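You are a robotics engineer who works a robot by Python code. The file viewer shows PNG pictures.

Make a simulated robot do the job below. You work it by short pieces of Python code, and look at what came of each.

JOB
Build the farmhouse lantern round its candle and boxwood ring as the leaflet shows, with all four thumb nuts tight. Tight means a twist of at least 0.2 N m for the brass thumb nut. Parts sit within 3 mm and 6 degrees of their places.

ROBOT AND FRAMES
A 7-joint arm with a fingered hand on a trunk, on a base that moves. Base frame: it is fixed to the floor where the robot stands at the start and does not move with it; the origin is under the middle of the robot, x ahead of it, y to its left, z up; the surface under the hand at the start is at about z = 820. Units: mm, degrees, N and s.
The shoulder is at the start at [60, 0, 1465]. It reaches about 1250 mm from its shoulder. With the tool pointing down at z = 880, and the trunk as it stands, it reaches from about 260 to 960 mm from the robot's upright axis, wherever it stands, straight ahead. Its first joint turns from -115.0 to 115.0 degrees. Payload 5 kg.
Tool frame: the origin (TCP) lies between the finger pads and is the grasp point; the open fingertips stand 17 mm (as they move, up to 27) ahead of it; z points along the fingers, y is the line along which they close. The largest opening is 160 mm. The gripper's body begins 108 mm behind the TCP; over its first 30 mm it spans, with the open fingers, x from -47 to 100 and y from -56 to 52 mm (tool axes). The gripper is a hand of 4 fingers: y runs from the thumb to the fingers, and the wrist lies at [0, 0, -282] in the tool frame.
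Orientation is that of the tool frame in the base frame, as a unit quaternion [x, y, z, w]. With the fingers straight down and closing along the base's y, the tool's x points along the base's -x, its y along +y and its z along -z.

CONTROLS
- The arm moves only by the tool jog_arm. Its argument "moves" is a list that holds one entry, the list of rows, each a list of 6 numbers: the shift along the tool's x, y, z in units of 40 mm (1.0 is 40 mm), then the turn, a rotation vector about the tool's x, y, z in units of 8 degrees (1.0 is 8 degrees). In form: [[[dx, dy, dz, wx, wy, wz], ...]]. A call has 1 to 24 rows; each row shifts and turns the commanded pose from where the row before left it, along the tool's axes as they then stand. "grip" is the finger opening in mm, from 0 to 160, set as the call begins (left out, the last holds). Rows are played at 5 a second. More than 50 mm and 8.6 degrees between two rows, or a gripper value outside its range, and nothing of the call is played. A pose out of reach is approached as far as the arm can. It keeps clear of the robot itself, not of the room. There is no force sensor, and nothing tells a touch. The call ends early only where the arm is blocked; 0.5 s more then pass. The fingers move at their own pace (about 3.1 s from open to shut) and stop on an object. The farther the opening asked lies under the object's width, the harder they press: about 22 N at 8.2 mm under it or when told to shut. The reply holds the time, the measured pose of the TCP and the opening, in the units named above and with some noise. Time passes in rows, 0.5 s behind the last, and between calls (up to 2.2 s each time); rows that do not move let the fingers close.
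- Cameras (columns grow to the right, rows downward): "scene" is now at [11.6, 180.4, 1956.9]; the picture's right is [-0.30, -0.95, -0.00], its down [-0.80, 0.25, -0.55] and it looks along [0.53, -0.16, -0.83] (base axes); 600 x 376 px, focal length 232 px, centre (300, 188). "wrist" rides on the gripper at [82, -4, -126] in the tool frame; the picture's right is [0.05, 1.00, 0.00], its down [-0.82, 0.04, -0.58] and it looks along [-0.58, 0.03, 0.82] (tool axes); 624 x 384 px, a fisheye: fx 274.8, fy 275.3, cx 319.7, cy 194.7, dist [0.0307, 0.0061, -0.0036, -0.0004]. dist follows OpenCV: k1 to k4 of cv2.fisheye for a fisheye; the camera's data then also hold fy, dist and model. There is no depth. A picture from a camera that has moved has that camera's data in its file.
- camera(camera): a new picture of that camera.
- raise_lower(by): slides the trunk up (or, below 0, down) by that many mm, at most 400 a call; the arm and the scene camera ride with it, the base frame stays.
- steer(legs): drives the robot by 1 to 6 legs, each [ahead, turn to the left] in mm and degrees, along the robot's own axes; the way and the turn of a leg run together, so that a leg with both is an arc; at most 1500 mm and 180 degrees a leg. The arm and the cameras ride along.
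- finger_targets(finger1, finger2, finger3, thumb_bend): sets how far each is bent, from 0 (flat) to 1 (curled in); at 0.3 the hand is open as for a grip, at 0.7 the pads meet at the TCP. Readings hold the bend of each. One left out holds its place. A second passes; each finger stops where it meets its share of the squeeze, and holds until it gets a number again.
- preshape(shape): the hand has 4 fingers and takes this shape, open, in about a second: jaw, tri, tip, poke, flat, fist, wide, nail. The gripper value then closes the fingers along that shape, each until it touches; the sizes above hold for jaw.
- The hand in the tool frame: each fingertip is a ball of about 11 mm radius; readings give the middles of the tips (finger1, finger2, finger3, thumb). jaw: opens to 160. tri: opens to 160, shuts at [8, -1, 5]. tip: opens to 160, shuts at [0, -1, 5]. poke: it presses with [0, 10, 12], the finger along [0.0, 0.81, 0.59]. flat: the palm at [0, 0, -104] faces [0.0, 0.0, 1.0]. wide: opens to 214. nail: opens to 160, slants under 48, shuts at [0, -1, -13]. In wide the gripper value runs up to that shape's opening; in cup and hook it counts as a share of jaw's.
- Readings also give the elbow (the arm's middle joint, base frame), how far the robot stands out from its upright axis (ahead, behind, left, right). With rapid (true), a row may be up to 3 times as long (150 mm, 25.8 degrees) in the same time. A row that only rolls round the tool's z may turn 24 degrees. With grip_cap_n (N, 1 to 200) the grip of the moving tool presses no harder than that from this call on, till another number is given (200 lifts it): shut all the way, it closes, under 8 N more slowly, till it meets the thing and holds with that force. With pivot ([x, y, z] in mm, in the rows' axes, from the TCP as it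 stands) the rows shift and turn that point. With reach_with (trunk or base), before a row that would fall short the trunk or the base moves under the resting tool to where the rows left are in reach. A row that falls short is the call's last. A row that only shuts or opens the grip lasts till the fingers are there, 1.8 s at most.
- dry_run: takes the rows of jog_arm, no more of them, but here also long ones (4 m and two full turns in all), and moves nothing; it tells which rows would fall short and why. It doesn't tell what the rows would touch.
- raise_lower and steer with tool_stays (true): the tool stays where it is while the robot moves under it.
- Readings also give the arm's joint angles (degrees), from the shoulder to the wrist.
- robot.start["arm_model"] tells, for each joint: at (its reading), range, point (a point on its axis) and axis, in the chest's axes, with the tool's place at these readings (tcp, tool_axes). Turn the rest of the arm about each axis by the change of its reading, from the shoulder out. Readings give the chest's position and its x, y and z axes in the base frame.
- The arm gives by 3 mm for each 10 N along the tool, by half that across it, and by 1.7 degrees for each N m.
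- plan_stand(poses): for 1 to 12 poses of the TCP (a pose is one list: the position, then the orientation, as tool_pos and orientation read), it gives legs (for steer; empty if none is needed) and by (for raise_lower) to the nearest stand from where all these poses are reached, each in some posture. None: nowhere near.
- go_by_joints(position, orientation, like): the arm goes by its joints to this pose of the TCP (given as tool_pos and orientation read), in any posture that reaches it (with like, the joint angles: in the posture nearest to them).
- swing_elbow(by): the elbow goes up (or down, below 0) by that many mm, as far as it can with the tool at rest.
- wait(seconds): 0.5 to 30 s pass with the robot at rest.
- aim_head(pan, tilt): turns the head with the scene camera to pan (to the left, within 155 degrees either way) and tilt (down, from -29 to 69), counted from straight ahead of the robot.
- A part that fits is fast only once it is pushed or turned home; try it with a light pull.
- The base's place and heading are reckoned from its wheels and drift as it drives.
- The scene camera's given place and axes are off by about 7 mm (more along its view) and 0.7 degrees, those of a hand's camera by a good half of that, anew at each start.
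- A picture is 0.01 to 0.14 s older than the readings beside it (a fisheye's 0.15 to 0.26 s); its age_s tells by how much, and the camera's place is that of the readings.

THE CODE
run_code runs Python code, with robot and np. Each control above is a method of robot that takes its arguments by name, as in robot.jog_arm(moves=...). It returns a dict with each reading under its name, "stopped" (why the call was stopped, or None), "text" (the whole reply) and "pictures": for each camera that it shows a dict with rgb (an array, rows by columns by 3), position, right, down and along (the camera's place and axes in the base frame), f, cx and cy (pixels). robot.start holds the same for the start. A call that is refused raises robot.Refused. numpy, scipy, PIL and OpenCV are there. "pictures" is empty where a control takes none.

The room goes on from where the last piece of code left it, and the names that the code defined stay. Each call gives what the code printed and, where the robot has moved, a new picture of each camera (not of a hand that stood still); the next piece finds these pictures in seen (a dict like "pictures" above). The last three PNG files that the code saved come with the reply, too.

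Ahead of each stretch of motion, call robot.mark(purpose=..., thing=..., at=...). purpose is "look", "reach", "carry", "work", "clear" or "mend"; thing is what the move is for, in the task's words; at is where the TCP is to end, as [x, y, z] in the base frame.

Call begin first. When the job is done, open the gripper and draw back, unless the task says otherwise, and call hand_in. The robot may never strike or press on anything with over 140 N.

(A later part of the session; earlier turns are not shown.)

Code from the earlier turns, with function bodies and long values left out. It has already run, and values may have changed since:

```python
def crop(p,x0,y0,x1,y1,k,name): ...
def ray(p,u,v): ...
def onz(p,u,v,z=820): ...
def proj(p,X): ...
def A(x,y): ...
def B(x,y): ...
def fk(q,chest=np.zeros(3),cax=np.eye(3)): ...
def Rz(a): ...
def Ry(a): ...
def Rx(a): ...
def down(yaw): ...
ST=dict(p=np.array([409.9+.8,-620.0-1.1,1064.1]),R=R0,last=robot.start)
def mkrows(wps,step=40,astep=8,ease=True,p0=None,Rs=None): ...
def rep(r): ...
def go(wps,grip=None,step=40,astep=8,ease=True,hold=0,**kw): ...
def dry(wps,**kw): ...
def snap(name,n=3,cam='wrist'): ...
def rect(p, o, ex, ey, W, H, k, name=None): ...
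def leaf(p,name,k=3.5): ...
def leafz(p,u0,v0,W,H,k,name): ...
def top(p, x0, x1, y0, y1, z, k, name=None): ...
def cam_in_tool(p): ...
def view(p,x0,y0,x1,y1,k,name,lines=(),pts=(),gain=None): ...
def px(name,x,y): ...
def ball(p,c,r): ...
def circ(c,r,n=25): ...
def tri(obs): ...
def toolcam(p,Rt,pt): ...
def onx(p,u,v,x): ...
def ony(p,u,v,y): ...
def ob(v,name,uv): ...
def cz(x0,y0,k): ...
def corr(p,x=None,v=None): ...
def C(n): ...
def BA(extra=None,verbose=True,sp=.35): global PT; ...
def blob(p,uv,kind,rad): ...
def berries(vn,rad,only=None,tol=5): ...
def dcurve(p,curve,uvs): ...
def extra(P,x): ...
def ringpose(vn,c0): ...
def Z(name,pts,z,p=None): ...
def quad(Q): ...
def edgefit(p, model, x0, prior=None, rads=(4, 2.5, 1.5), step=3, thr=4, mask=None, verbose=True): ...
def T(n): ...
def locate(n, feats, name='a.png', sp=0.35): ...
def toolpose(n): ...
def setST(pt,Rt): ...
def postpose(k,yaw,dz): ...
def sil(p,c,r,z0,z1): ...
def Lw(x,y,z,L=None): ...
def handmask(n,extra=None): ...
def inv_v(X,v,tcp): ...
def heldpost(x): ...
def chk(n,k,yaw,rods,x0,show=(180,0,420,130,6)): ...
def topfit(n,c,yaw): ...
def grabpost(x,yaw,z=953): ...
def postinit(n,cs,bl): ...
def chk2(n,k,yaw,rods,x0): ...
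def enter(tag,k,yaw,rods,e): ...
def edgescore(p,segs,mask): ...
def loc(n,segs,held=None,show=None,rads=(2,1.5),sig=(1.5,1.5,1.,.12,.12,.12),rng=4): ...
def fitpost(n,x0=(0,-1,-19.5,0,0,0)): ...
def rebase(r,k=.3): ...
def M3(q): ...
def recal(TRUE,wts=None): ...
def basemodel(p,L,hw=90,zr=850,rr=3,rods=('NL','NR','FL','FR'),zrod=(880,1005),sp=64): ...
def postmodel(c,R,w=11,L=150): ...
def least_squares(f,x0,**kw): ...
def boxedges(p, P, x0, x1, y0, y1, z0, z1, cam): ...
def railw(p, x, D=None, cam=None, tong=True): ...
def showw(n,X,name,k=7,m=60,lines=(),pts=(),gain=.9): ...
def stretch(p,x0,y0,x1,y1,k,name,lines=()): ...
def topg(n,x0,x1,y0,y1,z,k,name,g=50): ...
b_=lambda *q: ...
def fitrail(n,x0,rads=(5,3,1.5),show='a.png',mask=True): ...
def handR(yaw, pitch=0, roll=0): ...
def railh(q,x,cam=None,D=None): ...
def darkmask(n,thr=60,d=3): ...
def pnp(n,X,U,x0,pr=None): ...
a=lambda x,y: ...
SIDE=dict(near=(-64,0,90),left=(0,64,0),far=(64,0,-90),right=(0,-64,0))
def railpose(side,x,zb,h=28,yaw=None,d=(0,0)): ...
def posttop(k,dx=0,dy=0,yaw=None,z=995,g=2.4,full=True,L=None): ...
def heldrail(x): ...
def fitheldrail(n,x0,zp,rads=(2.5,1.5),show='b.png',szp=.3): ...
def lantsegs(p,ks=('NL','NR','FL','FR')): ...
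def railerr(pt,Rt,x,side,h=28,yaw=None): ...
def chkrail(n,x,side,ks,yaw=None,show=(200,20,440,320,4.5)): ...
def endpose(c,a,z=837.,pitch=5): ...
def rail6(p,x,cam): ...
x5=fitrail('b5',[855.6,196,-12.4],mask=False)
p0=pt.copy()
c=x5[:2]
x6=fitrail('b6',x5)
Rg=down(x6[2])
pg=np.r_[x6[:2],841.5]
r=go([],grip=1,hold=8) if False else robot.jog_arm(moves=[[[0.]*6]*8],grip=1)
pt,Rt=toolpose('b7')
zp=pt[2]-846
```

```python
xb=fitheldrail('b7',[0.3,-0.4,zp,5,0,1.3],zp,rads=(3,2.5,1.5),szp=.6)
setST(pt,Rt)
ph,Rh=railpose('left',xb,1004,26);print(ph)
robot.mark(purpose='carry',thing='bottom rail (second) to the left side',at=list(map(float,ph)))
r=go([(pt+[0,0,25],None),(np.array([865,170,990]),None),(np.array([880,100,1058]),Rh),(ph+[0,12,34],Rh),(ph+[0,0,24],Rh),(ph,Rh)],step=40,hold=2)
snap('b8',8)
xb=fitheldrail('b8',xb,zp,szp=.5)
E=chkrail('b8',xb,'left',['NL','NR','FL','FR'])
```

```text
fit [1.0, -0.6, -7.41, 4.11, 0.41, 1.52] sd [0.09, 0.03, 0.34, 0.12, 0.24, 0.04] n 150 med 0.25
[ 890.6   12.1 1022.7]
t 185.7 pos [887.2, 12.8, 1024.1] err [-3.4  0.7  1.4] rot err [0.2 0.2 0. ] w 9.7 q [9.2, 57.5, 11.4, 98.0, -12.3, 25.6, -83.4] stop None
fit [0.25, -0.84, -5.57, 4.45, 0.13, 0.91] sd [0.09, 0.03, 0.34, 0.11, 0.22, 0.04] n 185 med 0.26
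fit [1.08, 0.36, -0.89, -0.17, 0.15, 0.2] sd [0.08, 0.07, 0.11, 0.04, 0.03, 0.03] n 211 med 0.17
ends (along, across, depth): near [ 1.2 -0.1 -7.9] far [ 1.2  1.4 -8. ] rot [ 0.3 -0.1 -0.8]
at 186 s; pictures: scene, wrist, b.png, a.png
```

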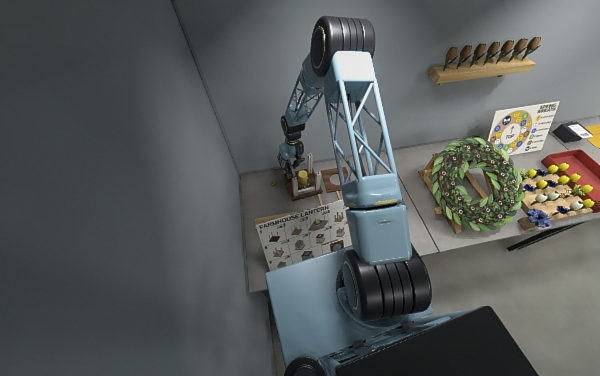

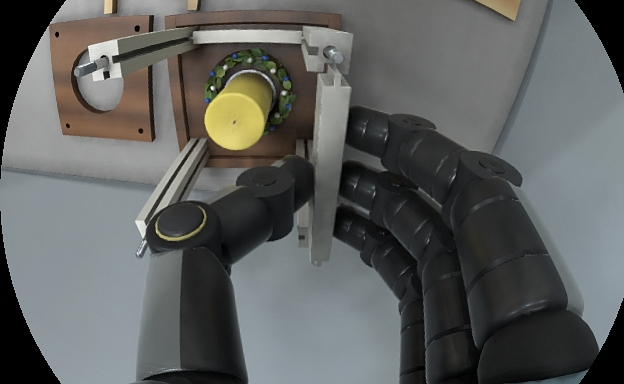

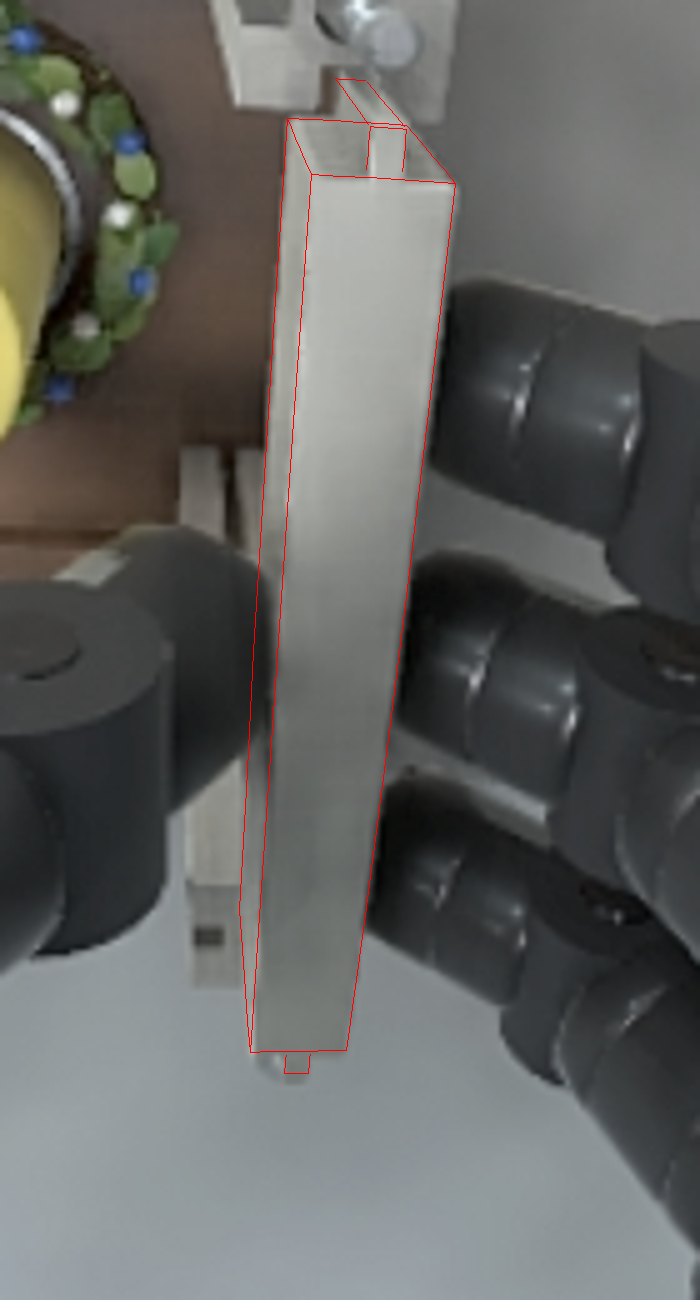

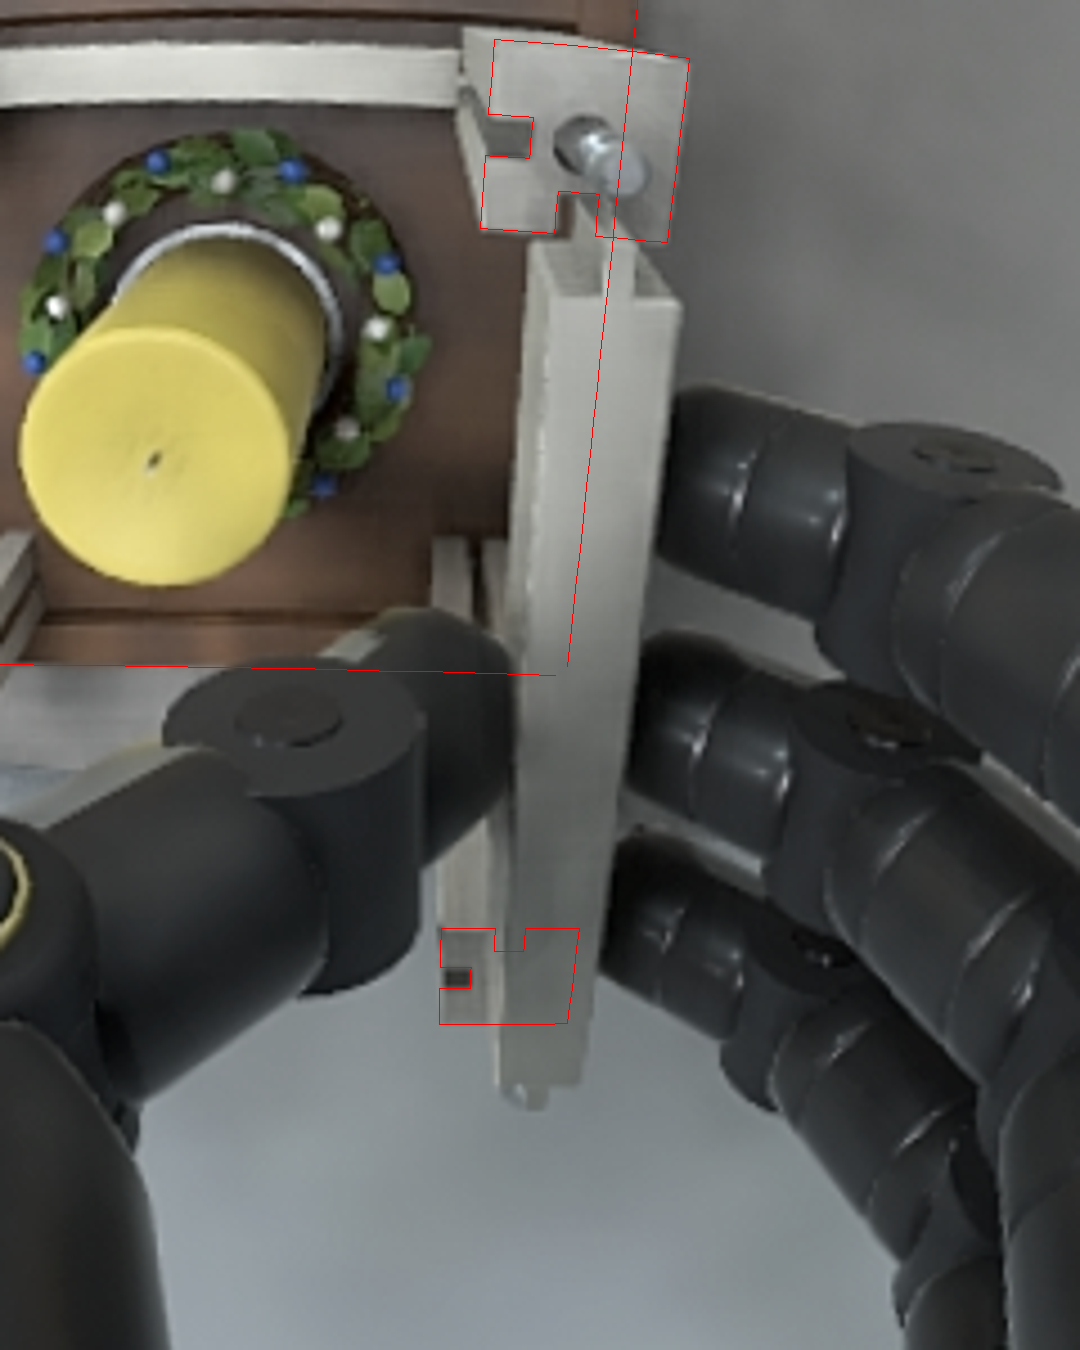

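```python
r=go([railpose('left',xb,997,26)],step=8,hold=2)
E=chkrail('b9',xb,'left',['NL','NR','FL','FR'])
```

```text
t 186.5 pos [889.6, 12.1, 1019.1] err [-0.3 -0.1  1.6] rot err [-0.2 -0.2  0. ] w 9.7 q [9.1, 58.1, 11.2, 97.6, -12.2, 25.3, -83.0] stop None
fit [0.46, 0.49, 0.98, -0.14, 0.17, 0.02] sd [0.07, 0.06, 0.11, 0.03, 0.03, 0.03] n 224 med 0.15
ends (along, across, depth): near [-0.6 -0.6 -2.7] far [-0.6 -0.2 -3. ] rot [ 0.4 -0.2 -0.2]
at 187 s; pictures: scene, wrist, a.png
```

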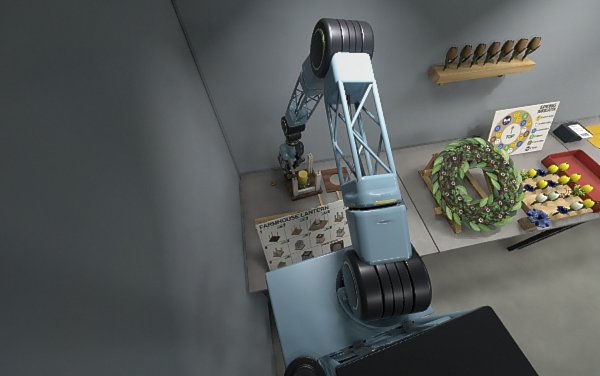

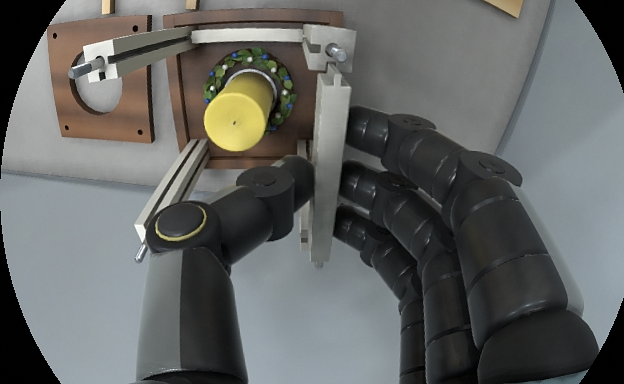

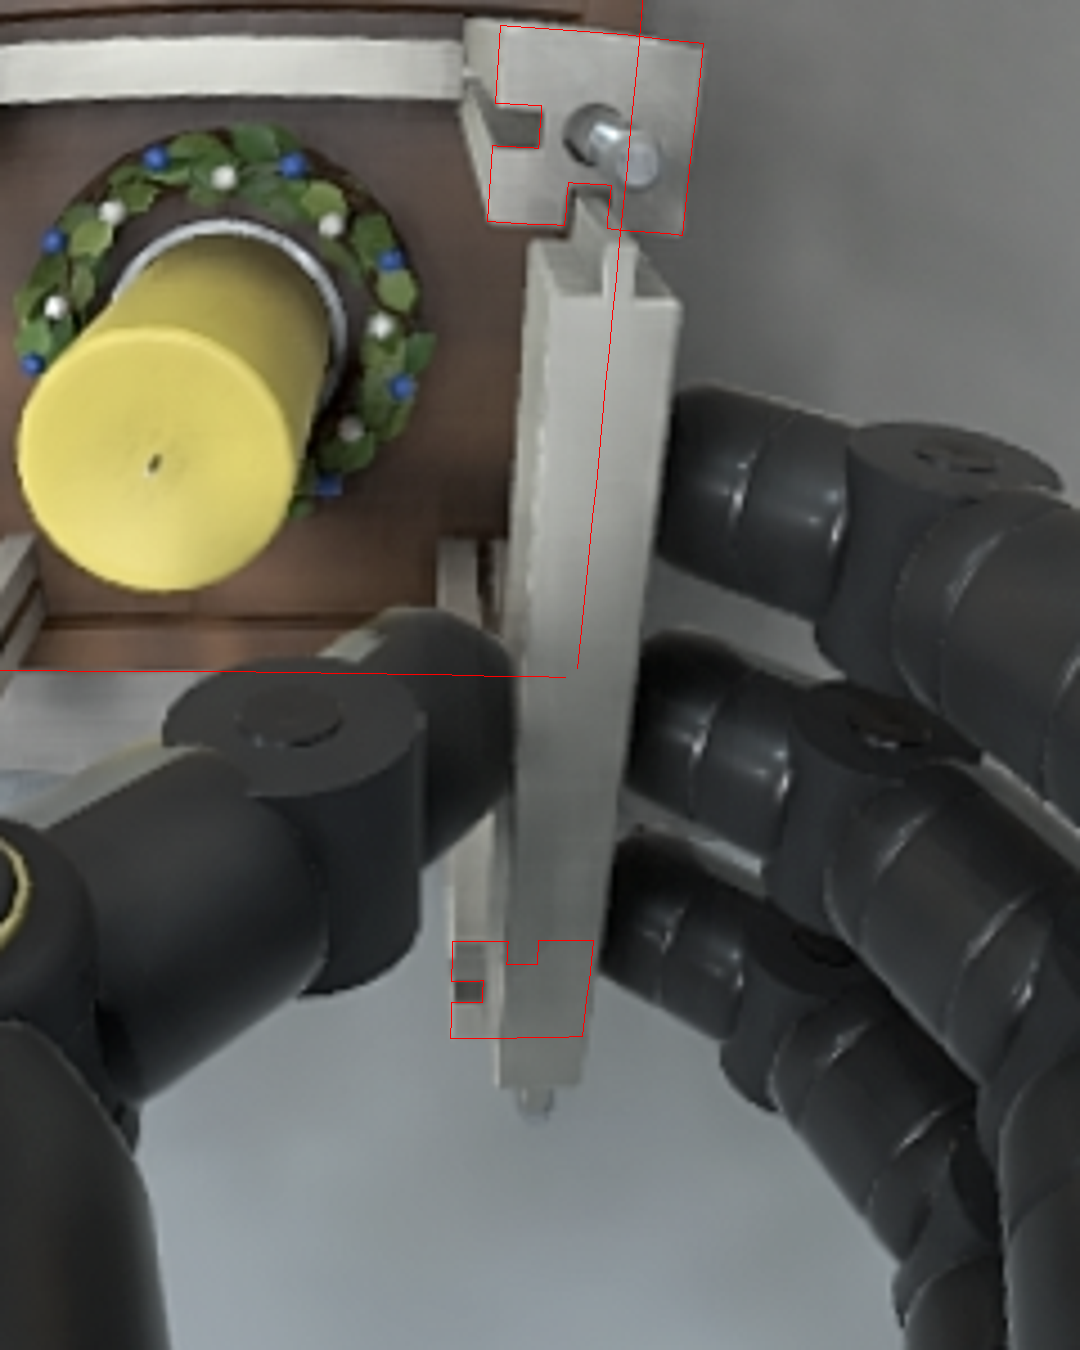

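```python
r=go([railpose('left',xb,989,26)],step=4,hold=1)
E=chkrail('b10',xb,'left',['NL','NR','FL','FR'],show=None)
xb2=fitheldrail('b10',xb,xb[2],szp=.5)
```

```text
t 187.6 pos [890.3, 11.7, 1008.2] err [ 0.4 -0.5 -1.3] rot err [ 0.5  0.2 -0.4] w 9.7 q [9.7, 59.3, 11.6, 96.9, -12.0, 25.2, -83.2] stop None
fit [0.49, 1.59, 1.61, -0.16, 0.24, 0.13] sd [0.06, 0.07, 0.11, 0.04, 0.03, 0.03] n 222 med 0.21
ends (along, across, depth): near [-0.3  0.9  6.2] far [-0.3  0.4  6.6] rot [-0.3  0.2  0.3]
fit [0.37, -0.93, -6.16, 4.29, 0.0, 0.89] sd [0.08, 0.03, 0.25, 0.12, 0.22, 0.04] n 175 med 0.29
at 188 s; pictures: scene, wrist, b.png
```

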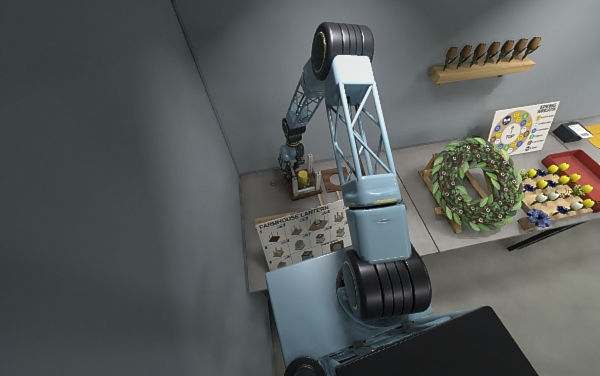

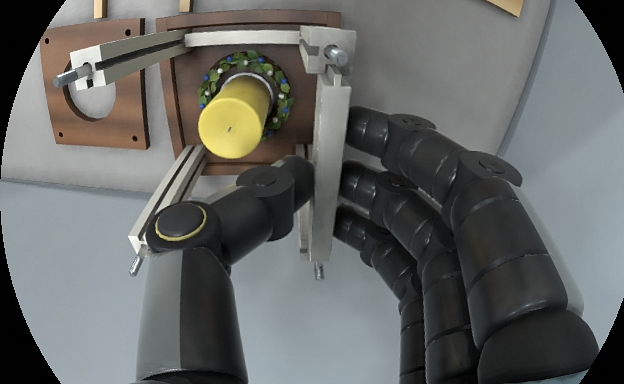

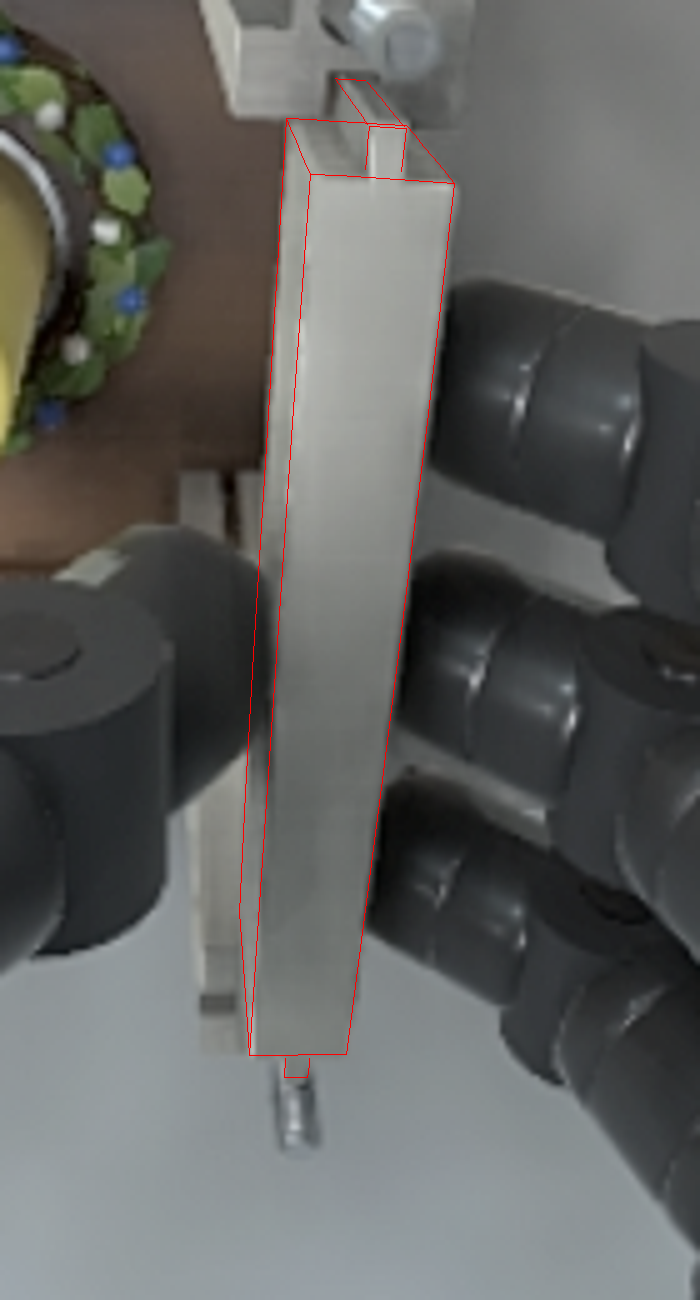

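```python
p,R=railpose('left',xb,924,26)
robot.mark(purpose='carry',thing='bottom rail (second) down the grooves',at=list(map(float,p)))
r=go([(p,R)],step=16)
robot.mark(purpose='clear',thing='bottom rail (second)',at=[float(p[0]),float(p[1]),1060.])
r=robot.jog_arm(moves=[[[0.]*6]*3],grip=26);rep(r)
snap('b11',6)
pt,Rt=loc('b11',lambda p:lantsegs(p,['NL','NR','FL','FR']),None,show=None);print(pt,ST['p'])
def railtop(side,z=871):
    sx,sy,y=SIDE[side];R=Rz(y);P=lambda a,b_:Lw(*(np.array([sx,sy])+R.apply([a,b_,0])[:2]),z)
    q=[P(-52,-6),P(52,-6),P(52,6),P(-52,6),P(-52,-6)];return [(q[i],q[i+1]) for i in range(4)]
view(C('b11'),200,0,420,300,4,'a.png',lines=railtop('left')+railtop('near'),gain=.8)
```

```text
t 189.2 pos [890.3, 12.4, 943.0] err [ 0.4  0.2 -1.5] rot err [ 0.4 -0.2 -0.3] w 9.7 q [8.7, 65.7, 10.5, 93.8, -13.1, 21.5, -82.6] stop None
t 191.0 pos [890.2, 12.3, 942.9] err [ 0.3  0.1 -1.6] rot err [ 0.5 -0.2  0.1] w 24.6 q [8.8, 65.7, 10.6, 93.8, -13.3, 21.5, -83.0] stop None
fit [-0.01, -0.46, 0.7, -0.13, 0.21, -0.34] sd [0.02, 0.03, 0.06, 0.02, 0.02, 0.03] n 265 med 0.18
[889.9  12.5 943.3] [889.9  12.2 944.5]
at 191 s; pictures: scene, wrist, a.png
```

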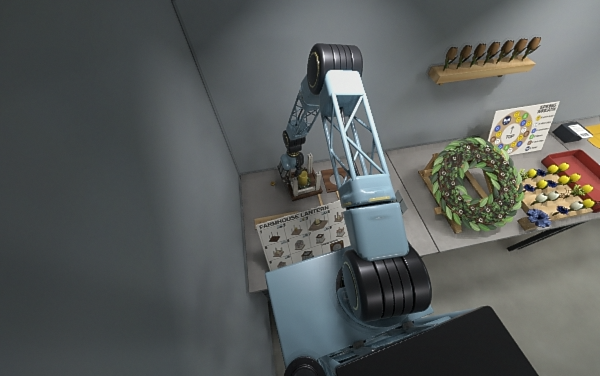

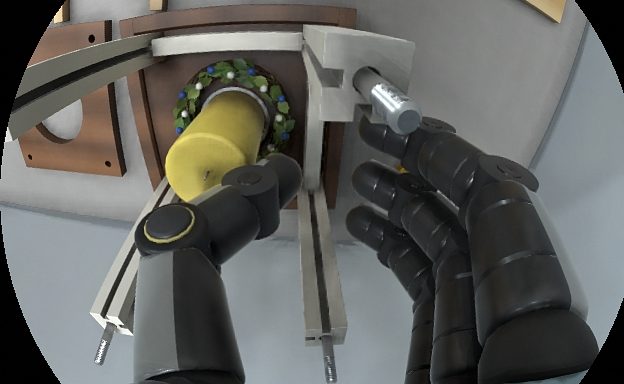

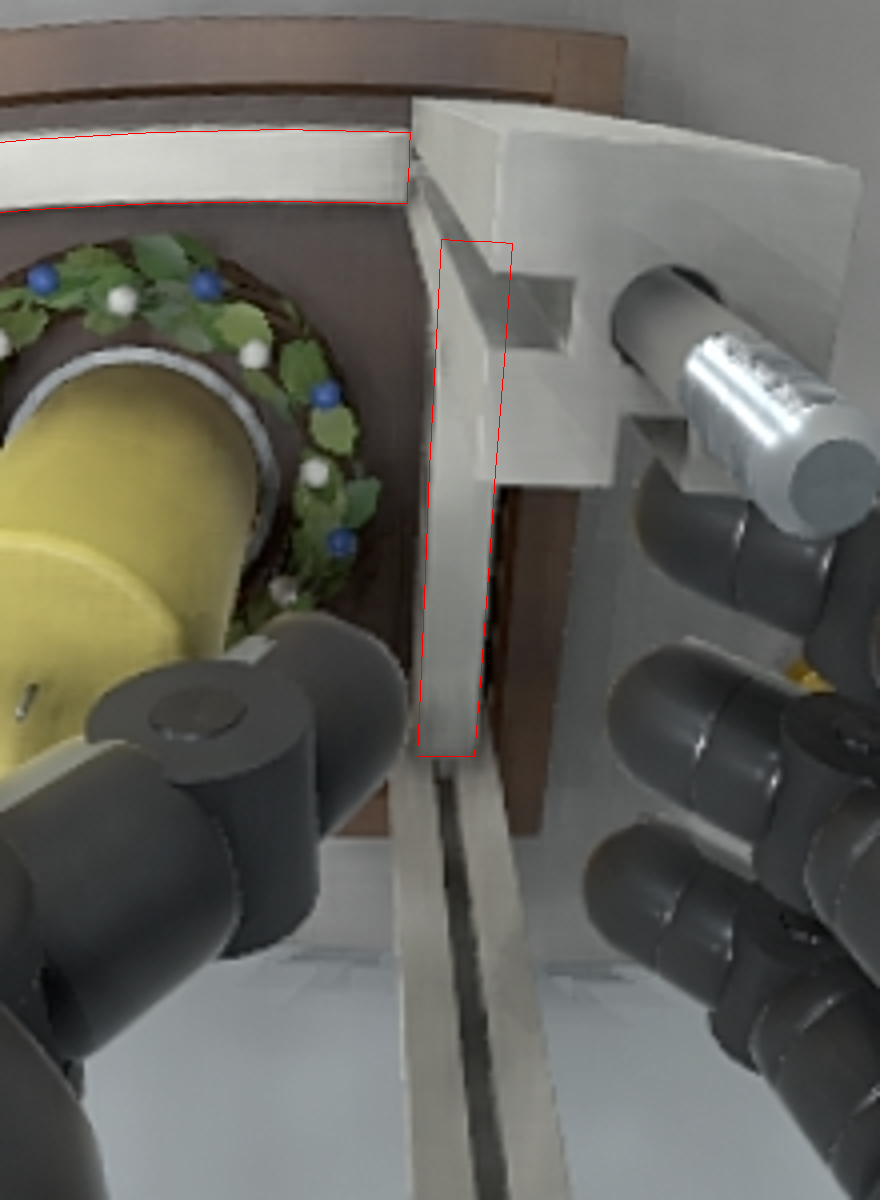

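```python
setST(pt,Rt)
robot.mark(purpose='reach',thing='bottom rail (third)',at=[690.,-311.,842.])
r=go([(np.r_[pt[:2],1030],None),(np.r_[pt[0],pt[1]-8,1058],down(0)),(np.array([800,-235,1060]),down(-15)),(np.array([700,-312,1000]),down(-25)),(np.array([692,-312,975]),down(-25))],step=45,hold=1)
snap('c1',8);print(r['elbow'])
xC=fitrail('c1',[665,-299,-25],rads=(8,5,3,1.5))
topg('c1',480,800,-520,-180,820,3,'b.png',g=50)
```

```text
t 194.4 pos [691.9, -313.5, 974.4] err [-0.1 -1.5 -0.6] rot err [-0.  -0.2  0.5] w 24.5 q [35.7, 57.3, 3.2, 111.7, -13.0, 11.3, -86.8] stop None
[574.0, -257.3, 1699.7]
fit [664.07, -296.67, -22.52] sd [0.11, 0.06, 0.07] n 167 med 0.28
at 194 s; pictures: scene, wrist, a.png, b.png
```

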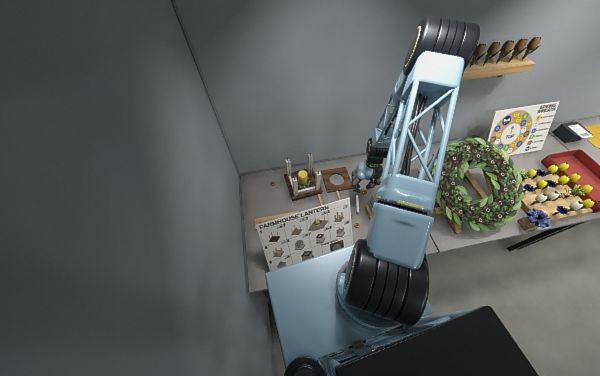

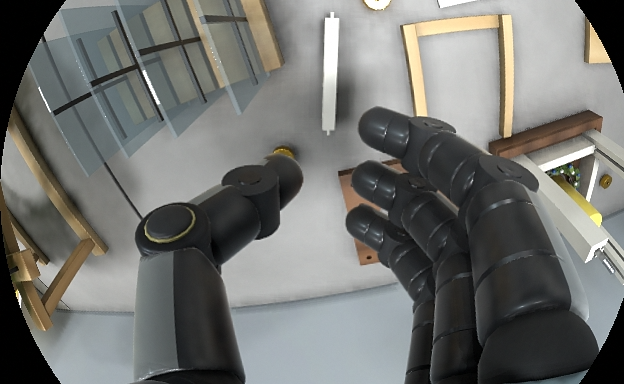

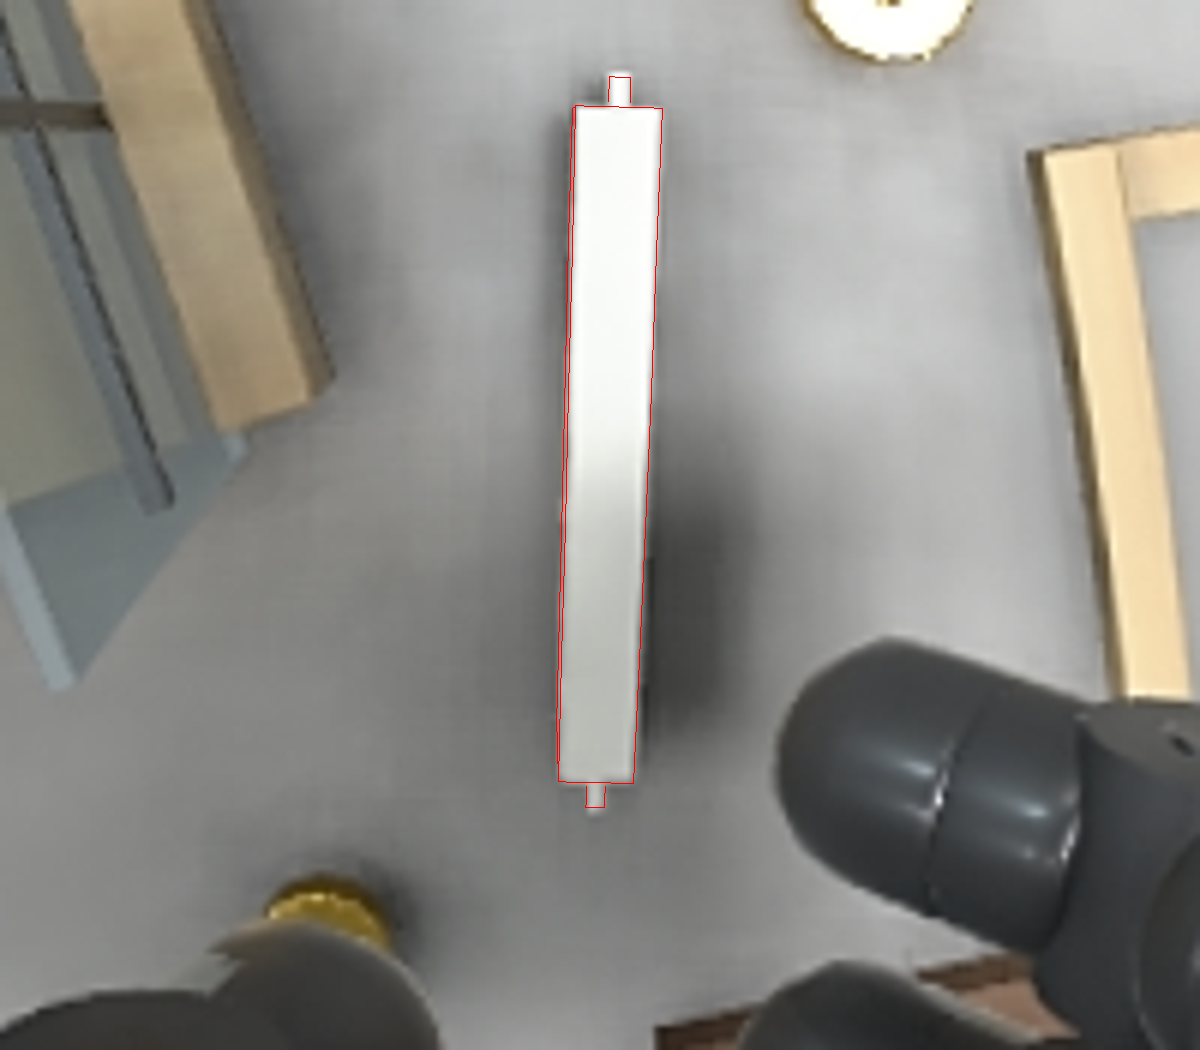

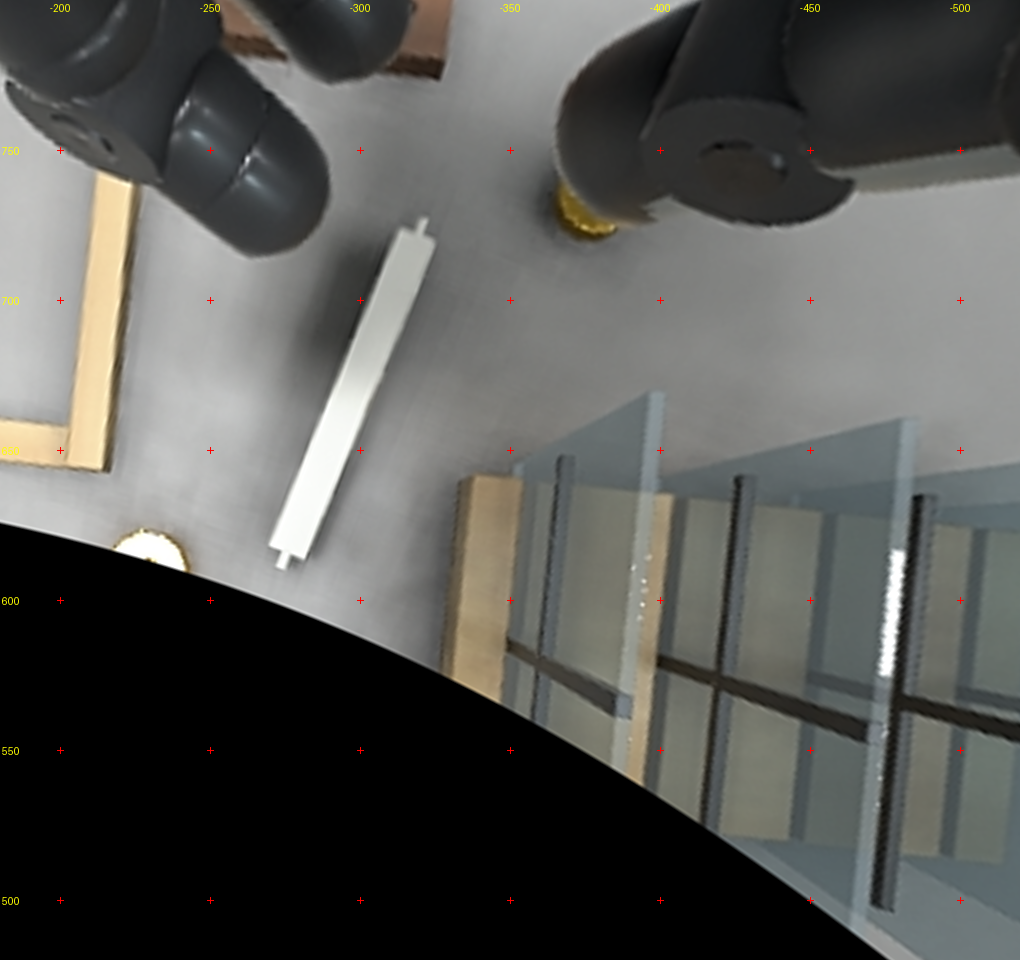

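```python
p=C('c1');view(p,190,60,300,170,9,'b.png')
for uv in[(241,120),(238,121)]:print(onz(p,*uv,946))
pt,Rt=toolpose('c1');setST(pt,Rt)
u=Rz(xC[2]).apply([1,0,0]);Rg=handR(xC[2],0,3);pg=np.r_[xC[:2],842]+26*u
robot.mark(purpose='reach',thing='bottom rail (third)',at=list(map(float,pg)))
r=go([(pg+[0,0,110],Rg),(pg+[0,0,34],Rg)],grip=36,step=30,hold=1)
snap('c2',6);xC2=fitrail('c2',xC,rads=(3,1.5))
```

```text
[ 648.8 -349.5  946. ]
[ 648.6 -351.4  946. ]
t 196.0 pos [688.3, -305.5, 876.0] err [0.2 1.1 0. ] rot err [ 0.1  0.2 -0.8] w 34.4 q [29.4, 68.1, -1.8, 106.5, -13.8, 5.6, -83.2] stop None
fit [665.41, -297.75, -22.37] sd [0.23, 0.1, 0.04] n 138 med 0.24
at 196 s; pictures: scene, wrist, b.png, a.png
```

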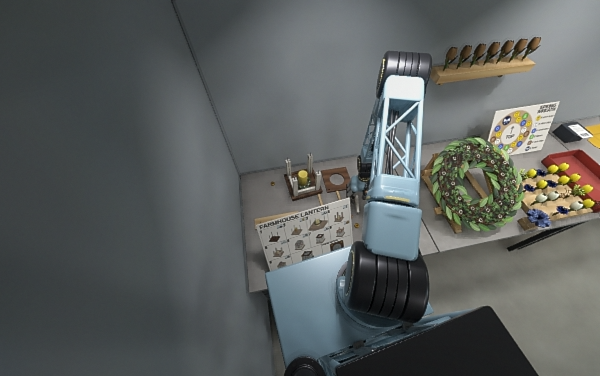

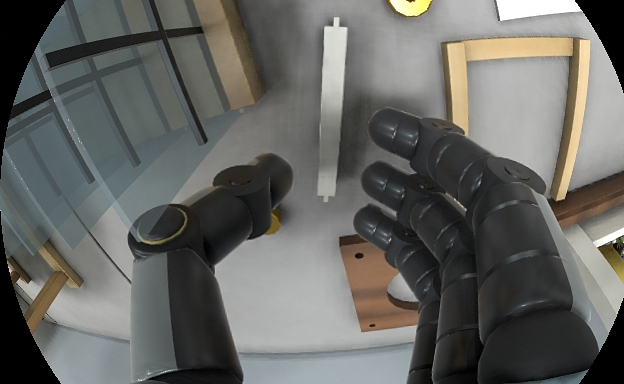

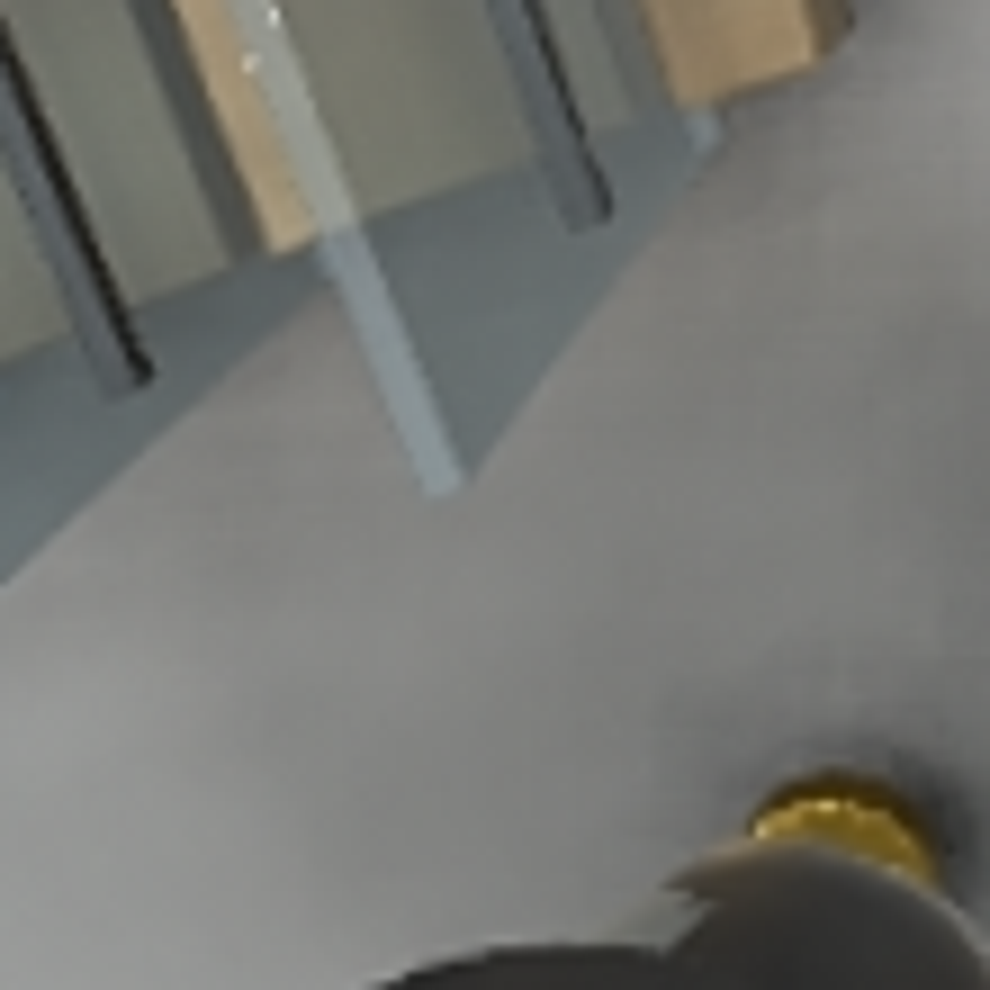

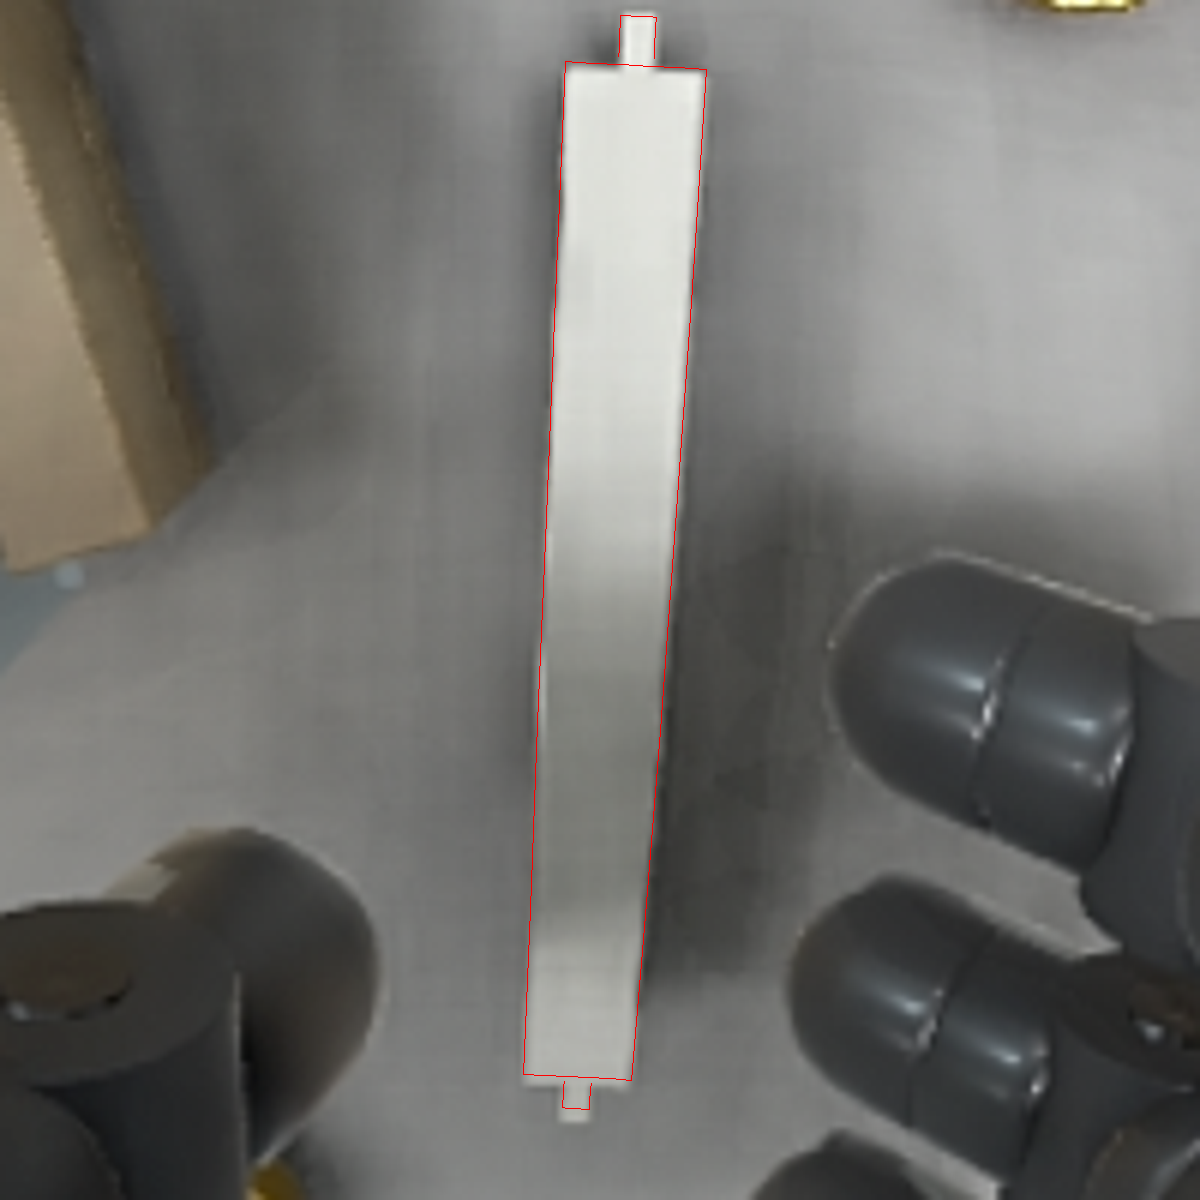

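```python
pt,Rt=toolpose('c2');setST(pt,Rt)
u=Rz(xC2[2]).apply([1,0,0]);n_=Rz(xC2[2]).apply([0,1,0]);Rg=handR(xC2[2],0,3);pg=np.r_[xC2[:2],841.5]+27.5*u-2*n_
r=go([(pg,Rg)],step=18)
r=robot.finger_targets(finger1=0.63,finger2=0.76,finger3=0.55,thumb_bend=0.76);print(r['fingertips'],r['bend'])
snap('c3',6);pt,Rt=toolpose('c3');print(pt,pg)
zp=pt[2]-846
xc=fitheldrail('c3',[27.5,2,zp,0,0,0],zp,rads=(4,2.5,1.5),szp=.6,show=None)
q=T('c3');view(q,260,0,400,260,5,'b.png',lines=railh(q,xc),gain=.8)
```

```text
t 196.8 pos [691.7, -309.7, 843.0] err [1.6 0.4 1.5] rot err [ 0.1 -0.   0.3] w 34.4 q [29.6, 72.1, -1.9, 103.3, -14.7, 4.4, -83.4] stop None
[[29.5, 25.1, 5.7], [-0.4, 20.7, 3.8], [-29.8, 40.0, 5.5], [-0.1, -8.8, 2.0]] [0.63, 0.66, 0.55, 0.72]
[ 691.6 -310.6  843.7] [ 690.1 -310.1  841.5]
fit [28.99, 2.88, 0.23, -2.71, -6.63, -0.11] sd [0.73, 0.12, 2.83, 0.34, 4.75, 0.21] n 23 med 0.13
at 198 s; pictures: scene, wrist, b.png
```

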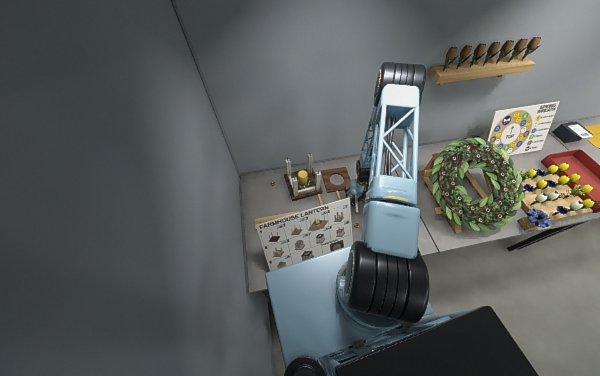

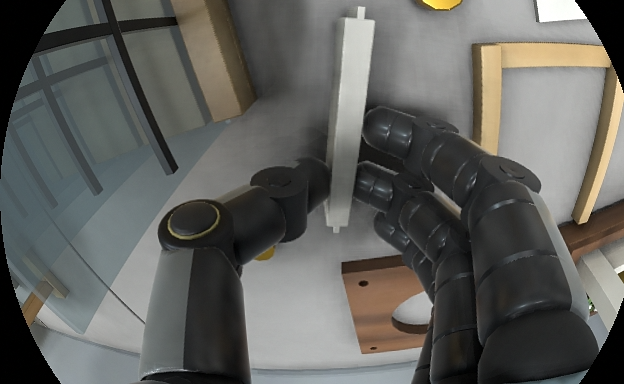

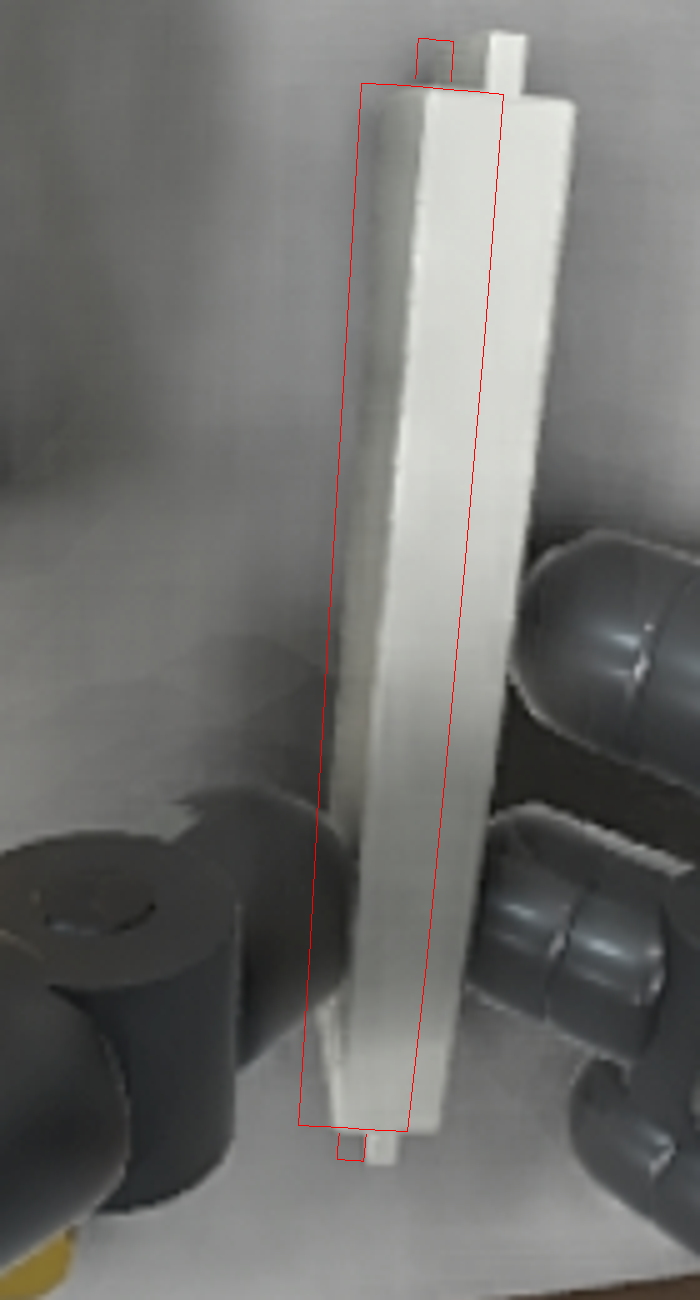

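```python
xc=fitheldrail('c3',[29,7.3,zp,3,0,1],zp,rads=(4,2.5,1.5),szp=.6,show=None)
setST(pt,Rt)
ph,Rh=railpose('right',xc,1004,26);print(ph)
robot.mark(purpose='carry',thing='bottom rail (third) to the right side',at=list(map(float,ph)))
r=go([(pt+[1,0,25],None),(pt+[8,0,130],None),(np.array([800,-230,1058]),Rh),(ph+[0,-14,38],Rh),(ph+[0,0,26],Rh),(ph,Rh)],step=38,hold=2)
snap('c4',8)
xc=fitheldrail('c4',xc,zp,szp=.5,rads=(4,2.5,1.5),show=None);q=T('c4');view(q,260,0,400,260,5,'b.png',lines=railh(q,xc),gain=.8)
E=chkrail('c4',xc,'right',['NL','NR','FL','FR'],show=(240,0,480,300,4.5))
```

```text
fit [28.54, 7.12, -2.96, 2.08, -2.37, 0.86] sd [0.07, 0.04, 0.23, 0.23, 0.31, 0.06] n 193 med 0.2
[ 918.  -123.6 1025.6]
t 201.6 pos [918.5, -123.2, 1023.8] err [ 0.5  0.4 -1.8] rot err [ 0.1  0.4 -0.2] w 30.1 q [18.3, 61.1, 11.5, 88.1, -14.8, 35.3, -90.7] stop None
fit [28.42, 8.45, -3.48, 3.9, -1.36, 0.41] sd [0.06, 0.04, 0.25, 0.1, 0.3, 0.06] n 196 med 0.17
fit [3.0, -0.6, -1.5, -0.14, 0.32, 0.06] sd [0.13, 0.2, 0.14, 0.06, 0.05, 0.05] n 139 med 0.11
ends (along, across, depth): near [-1.6  0.8 -7.7] far [-1.6  1.5 -5. ] rot [ 1.8  1.4 -0.4]
at 202 s; pictures: scene, wrist, b.png, a.png
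```

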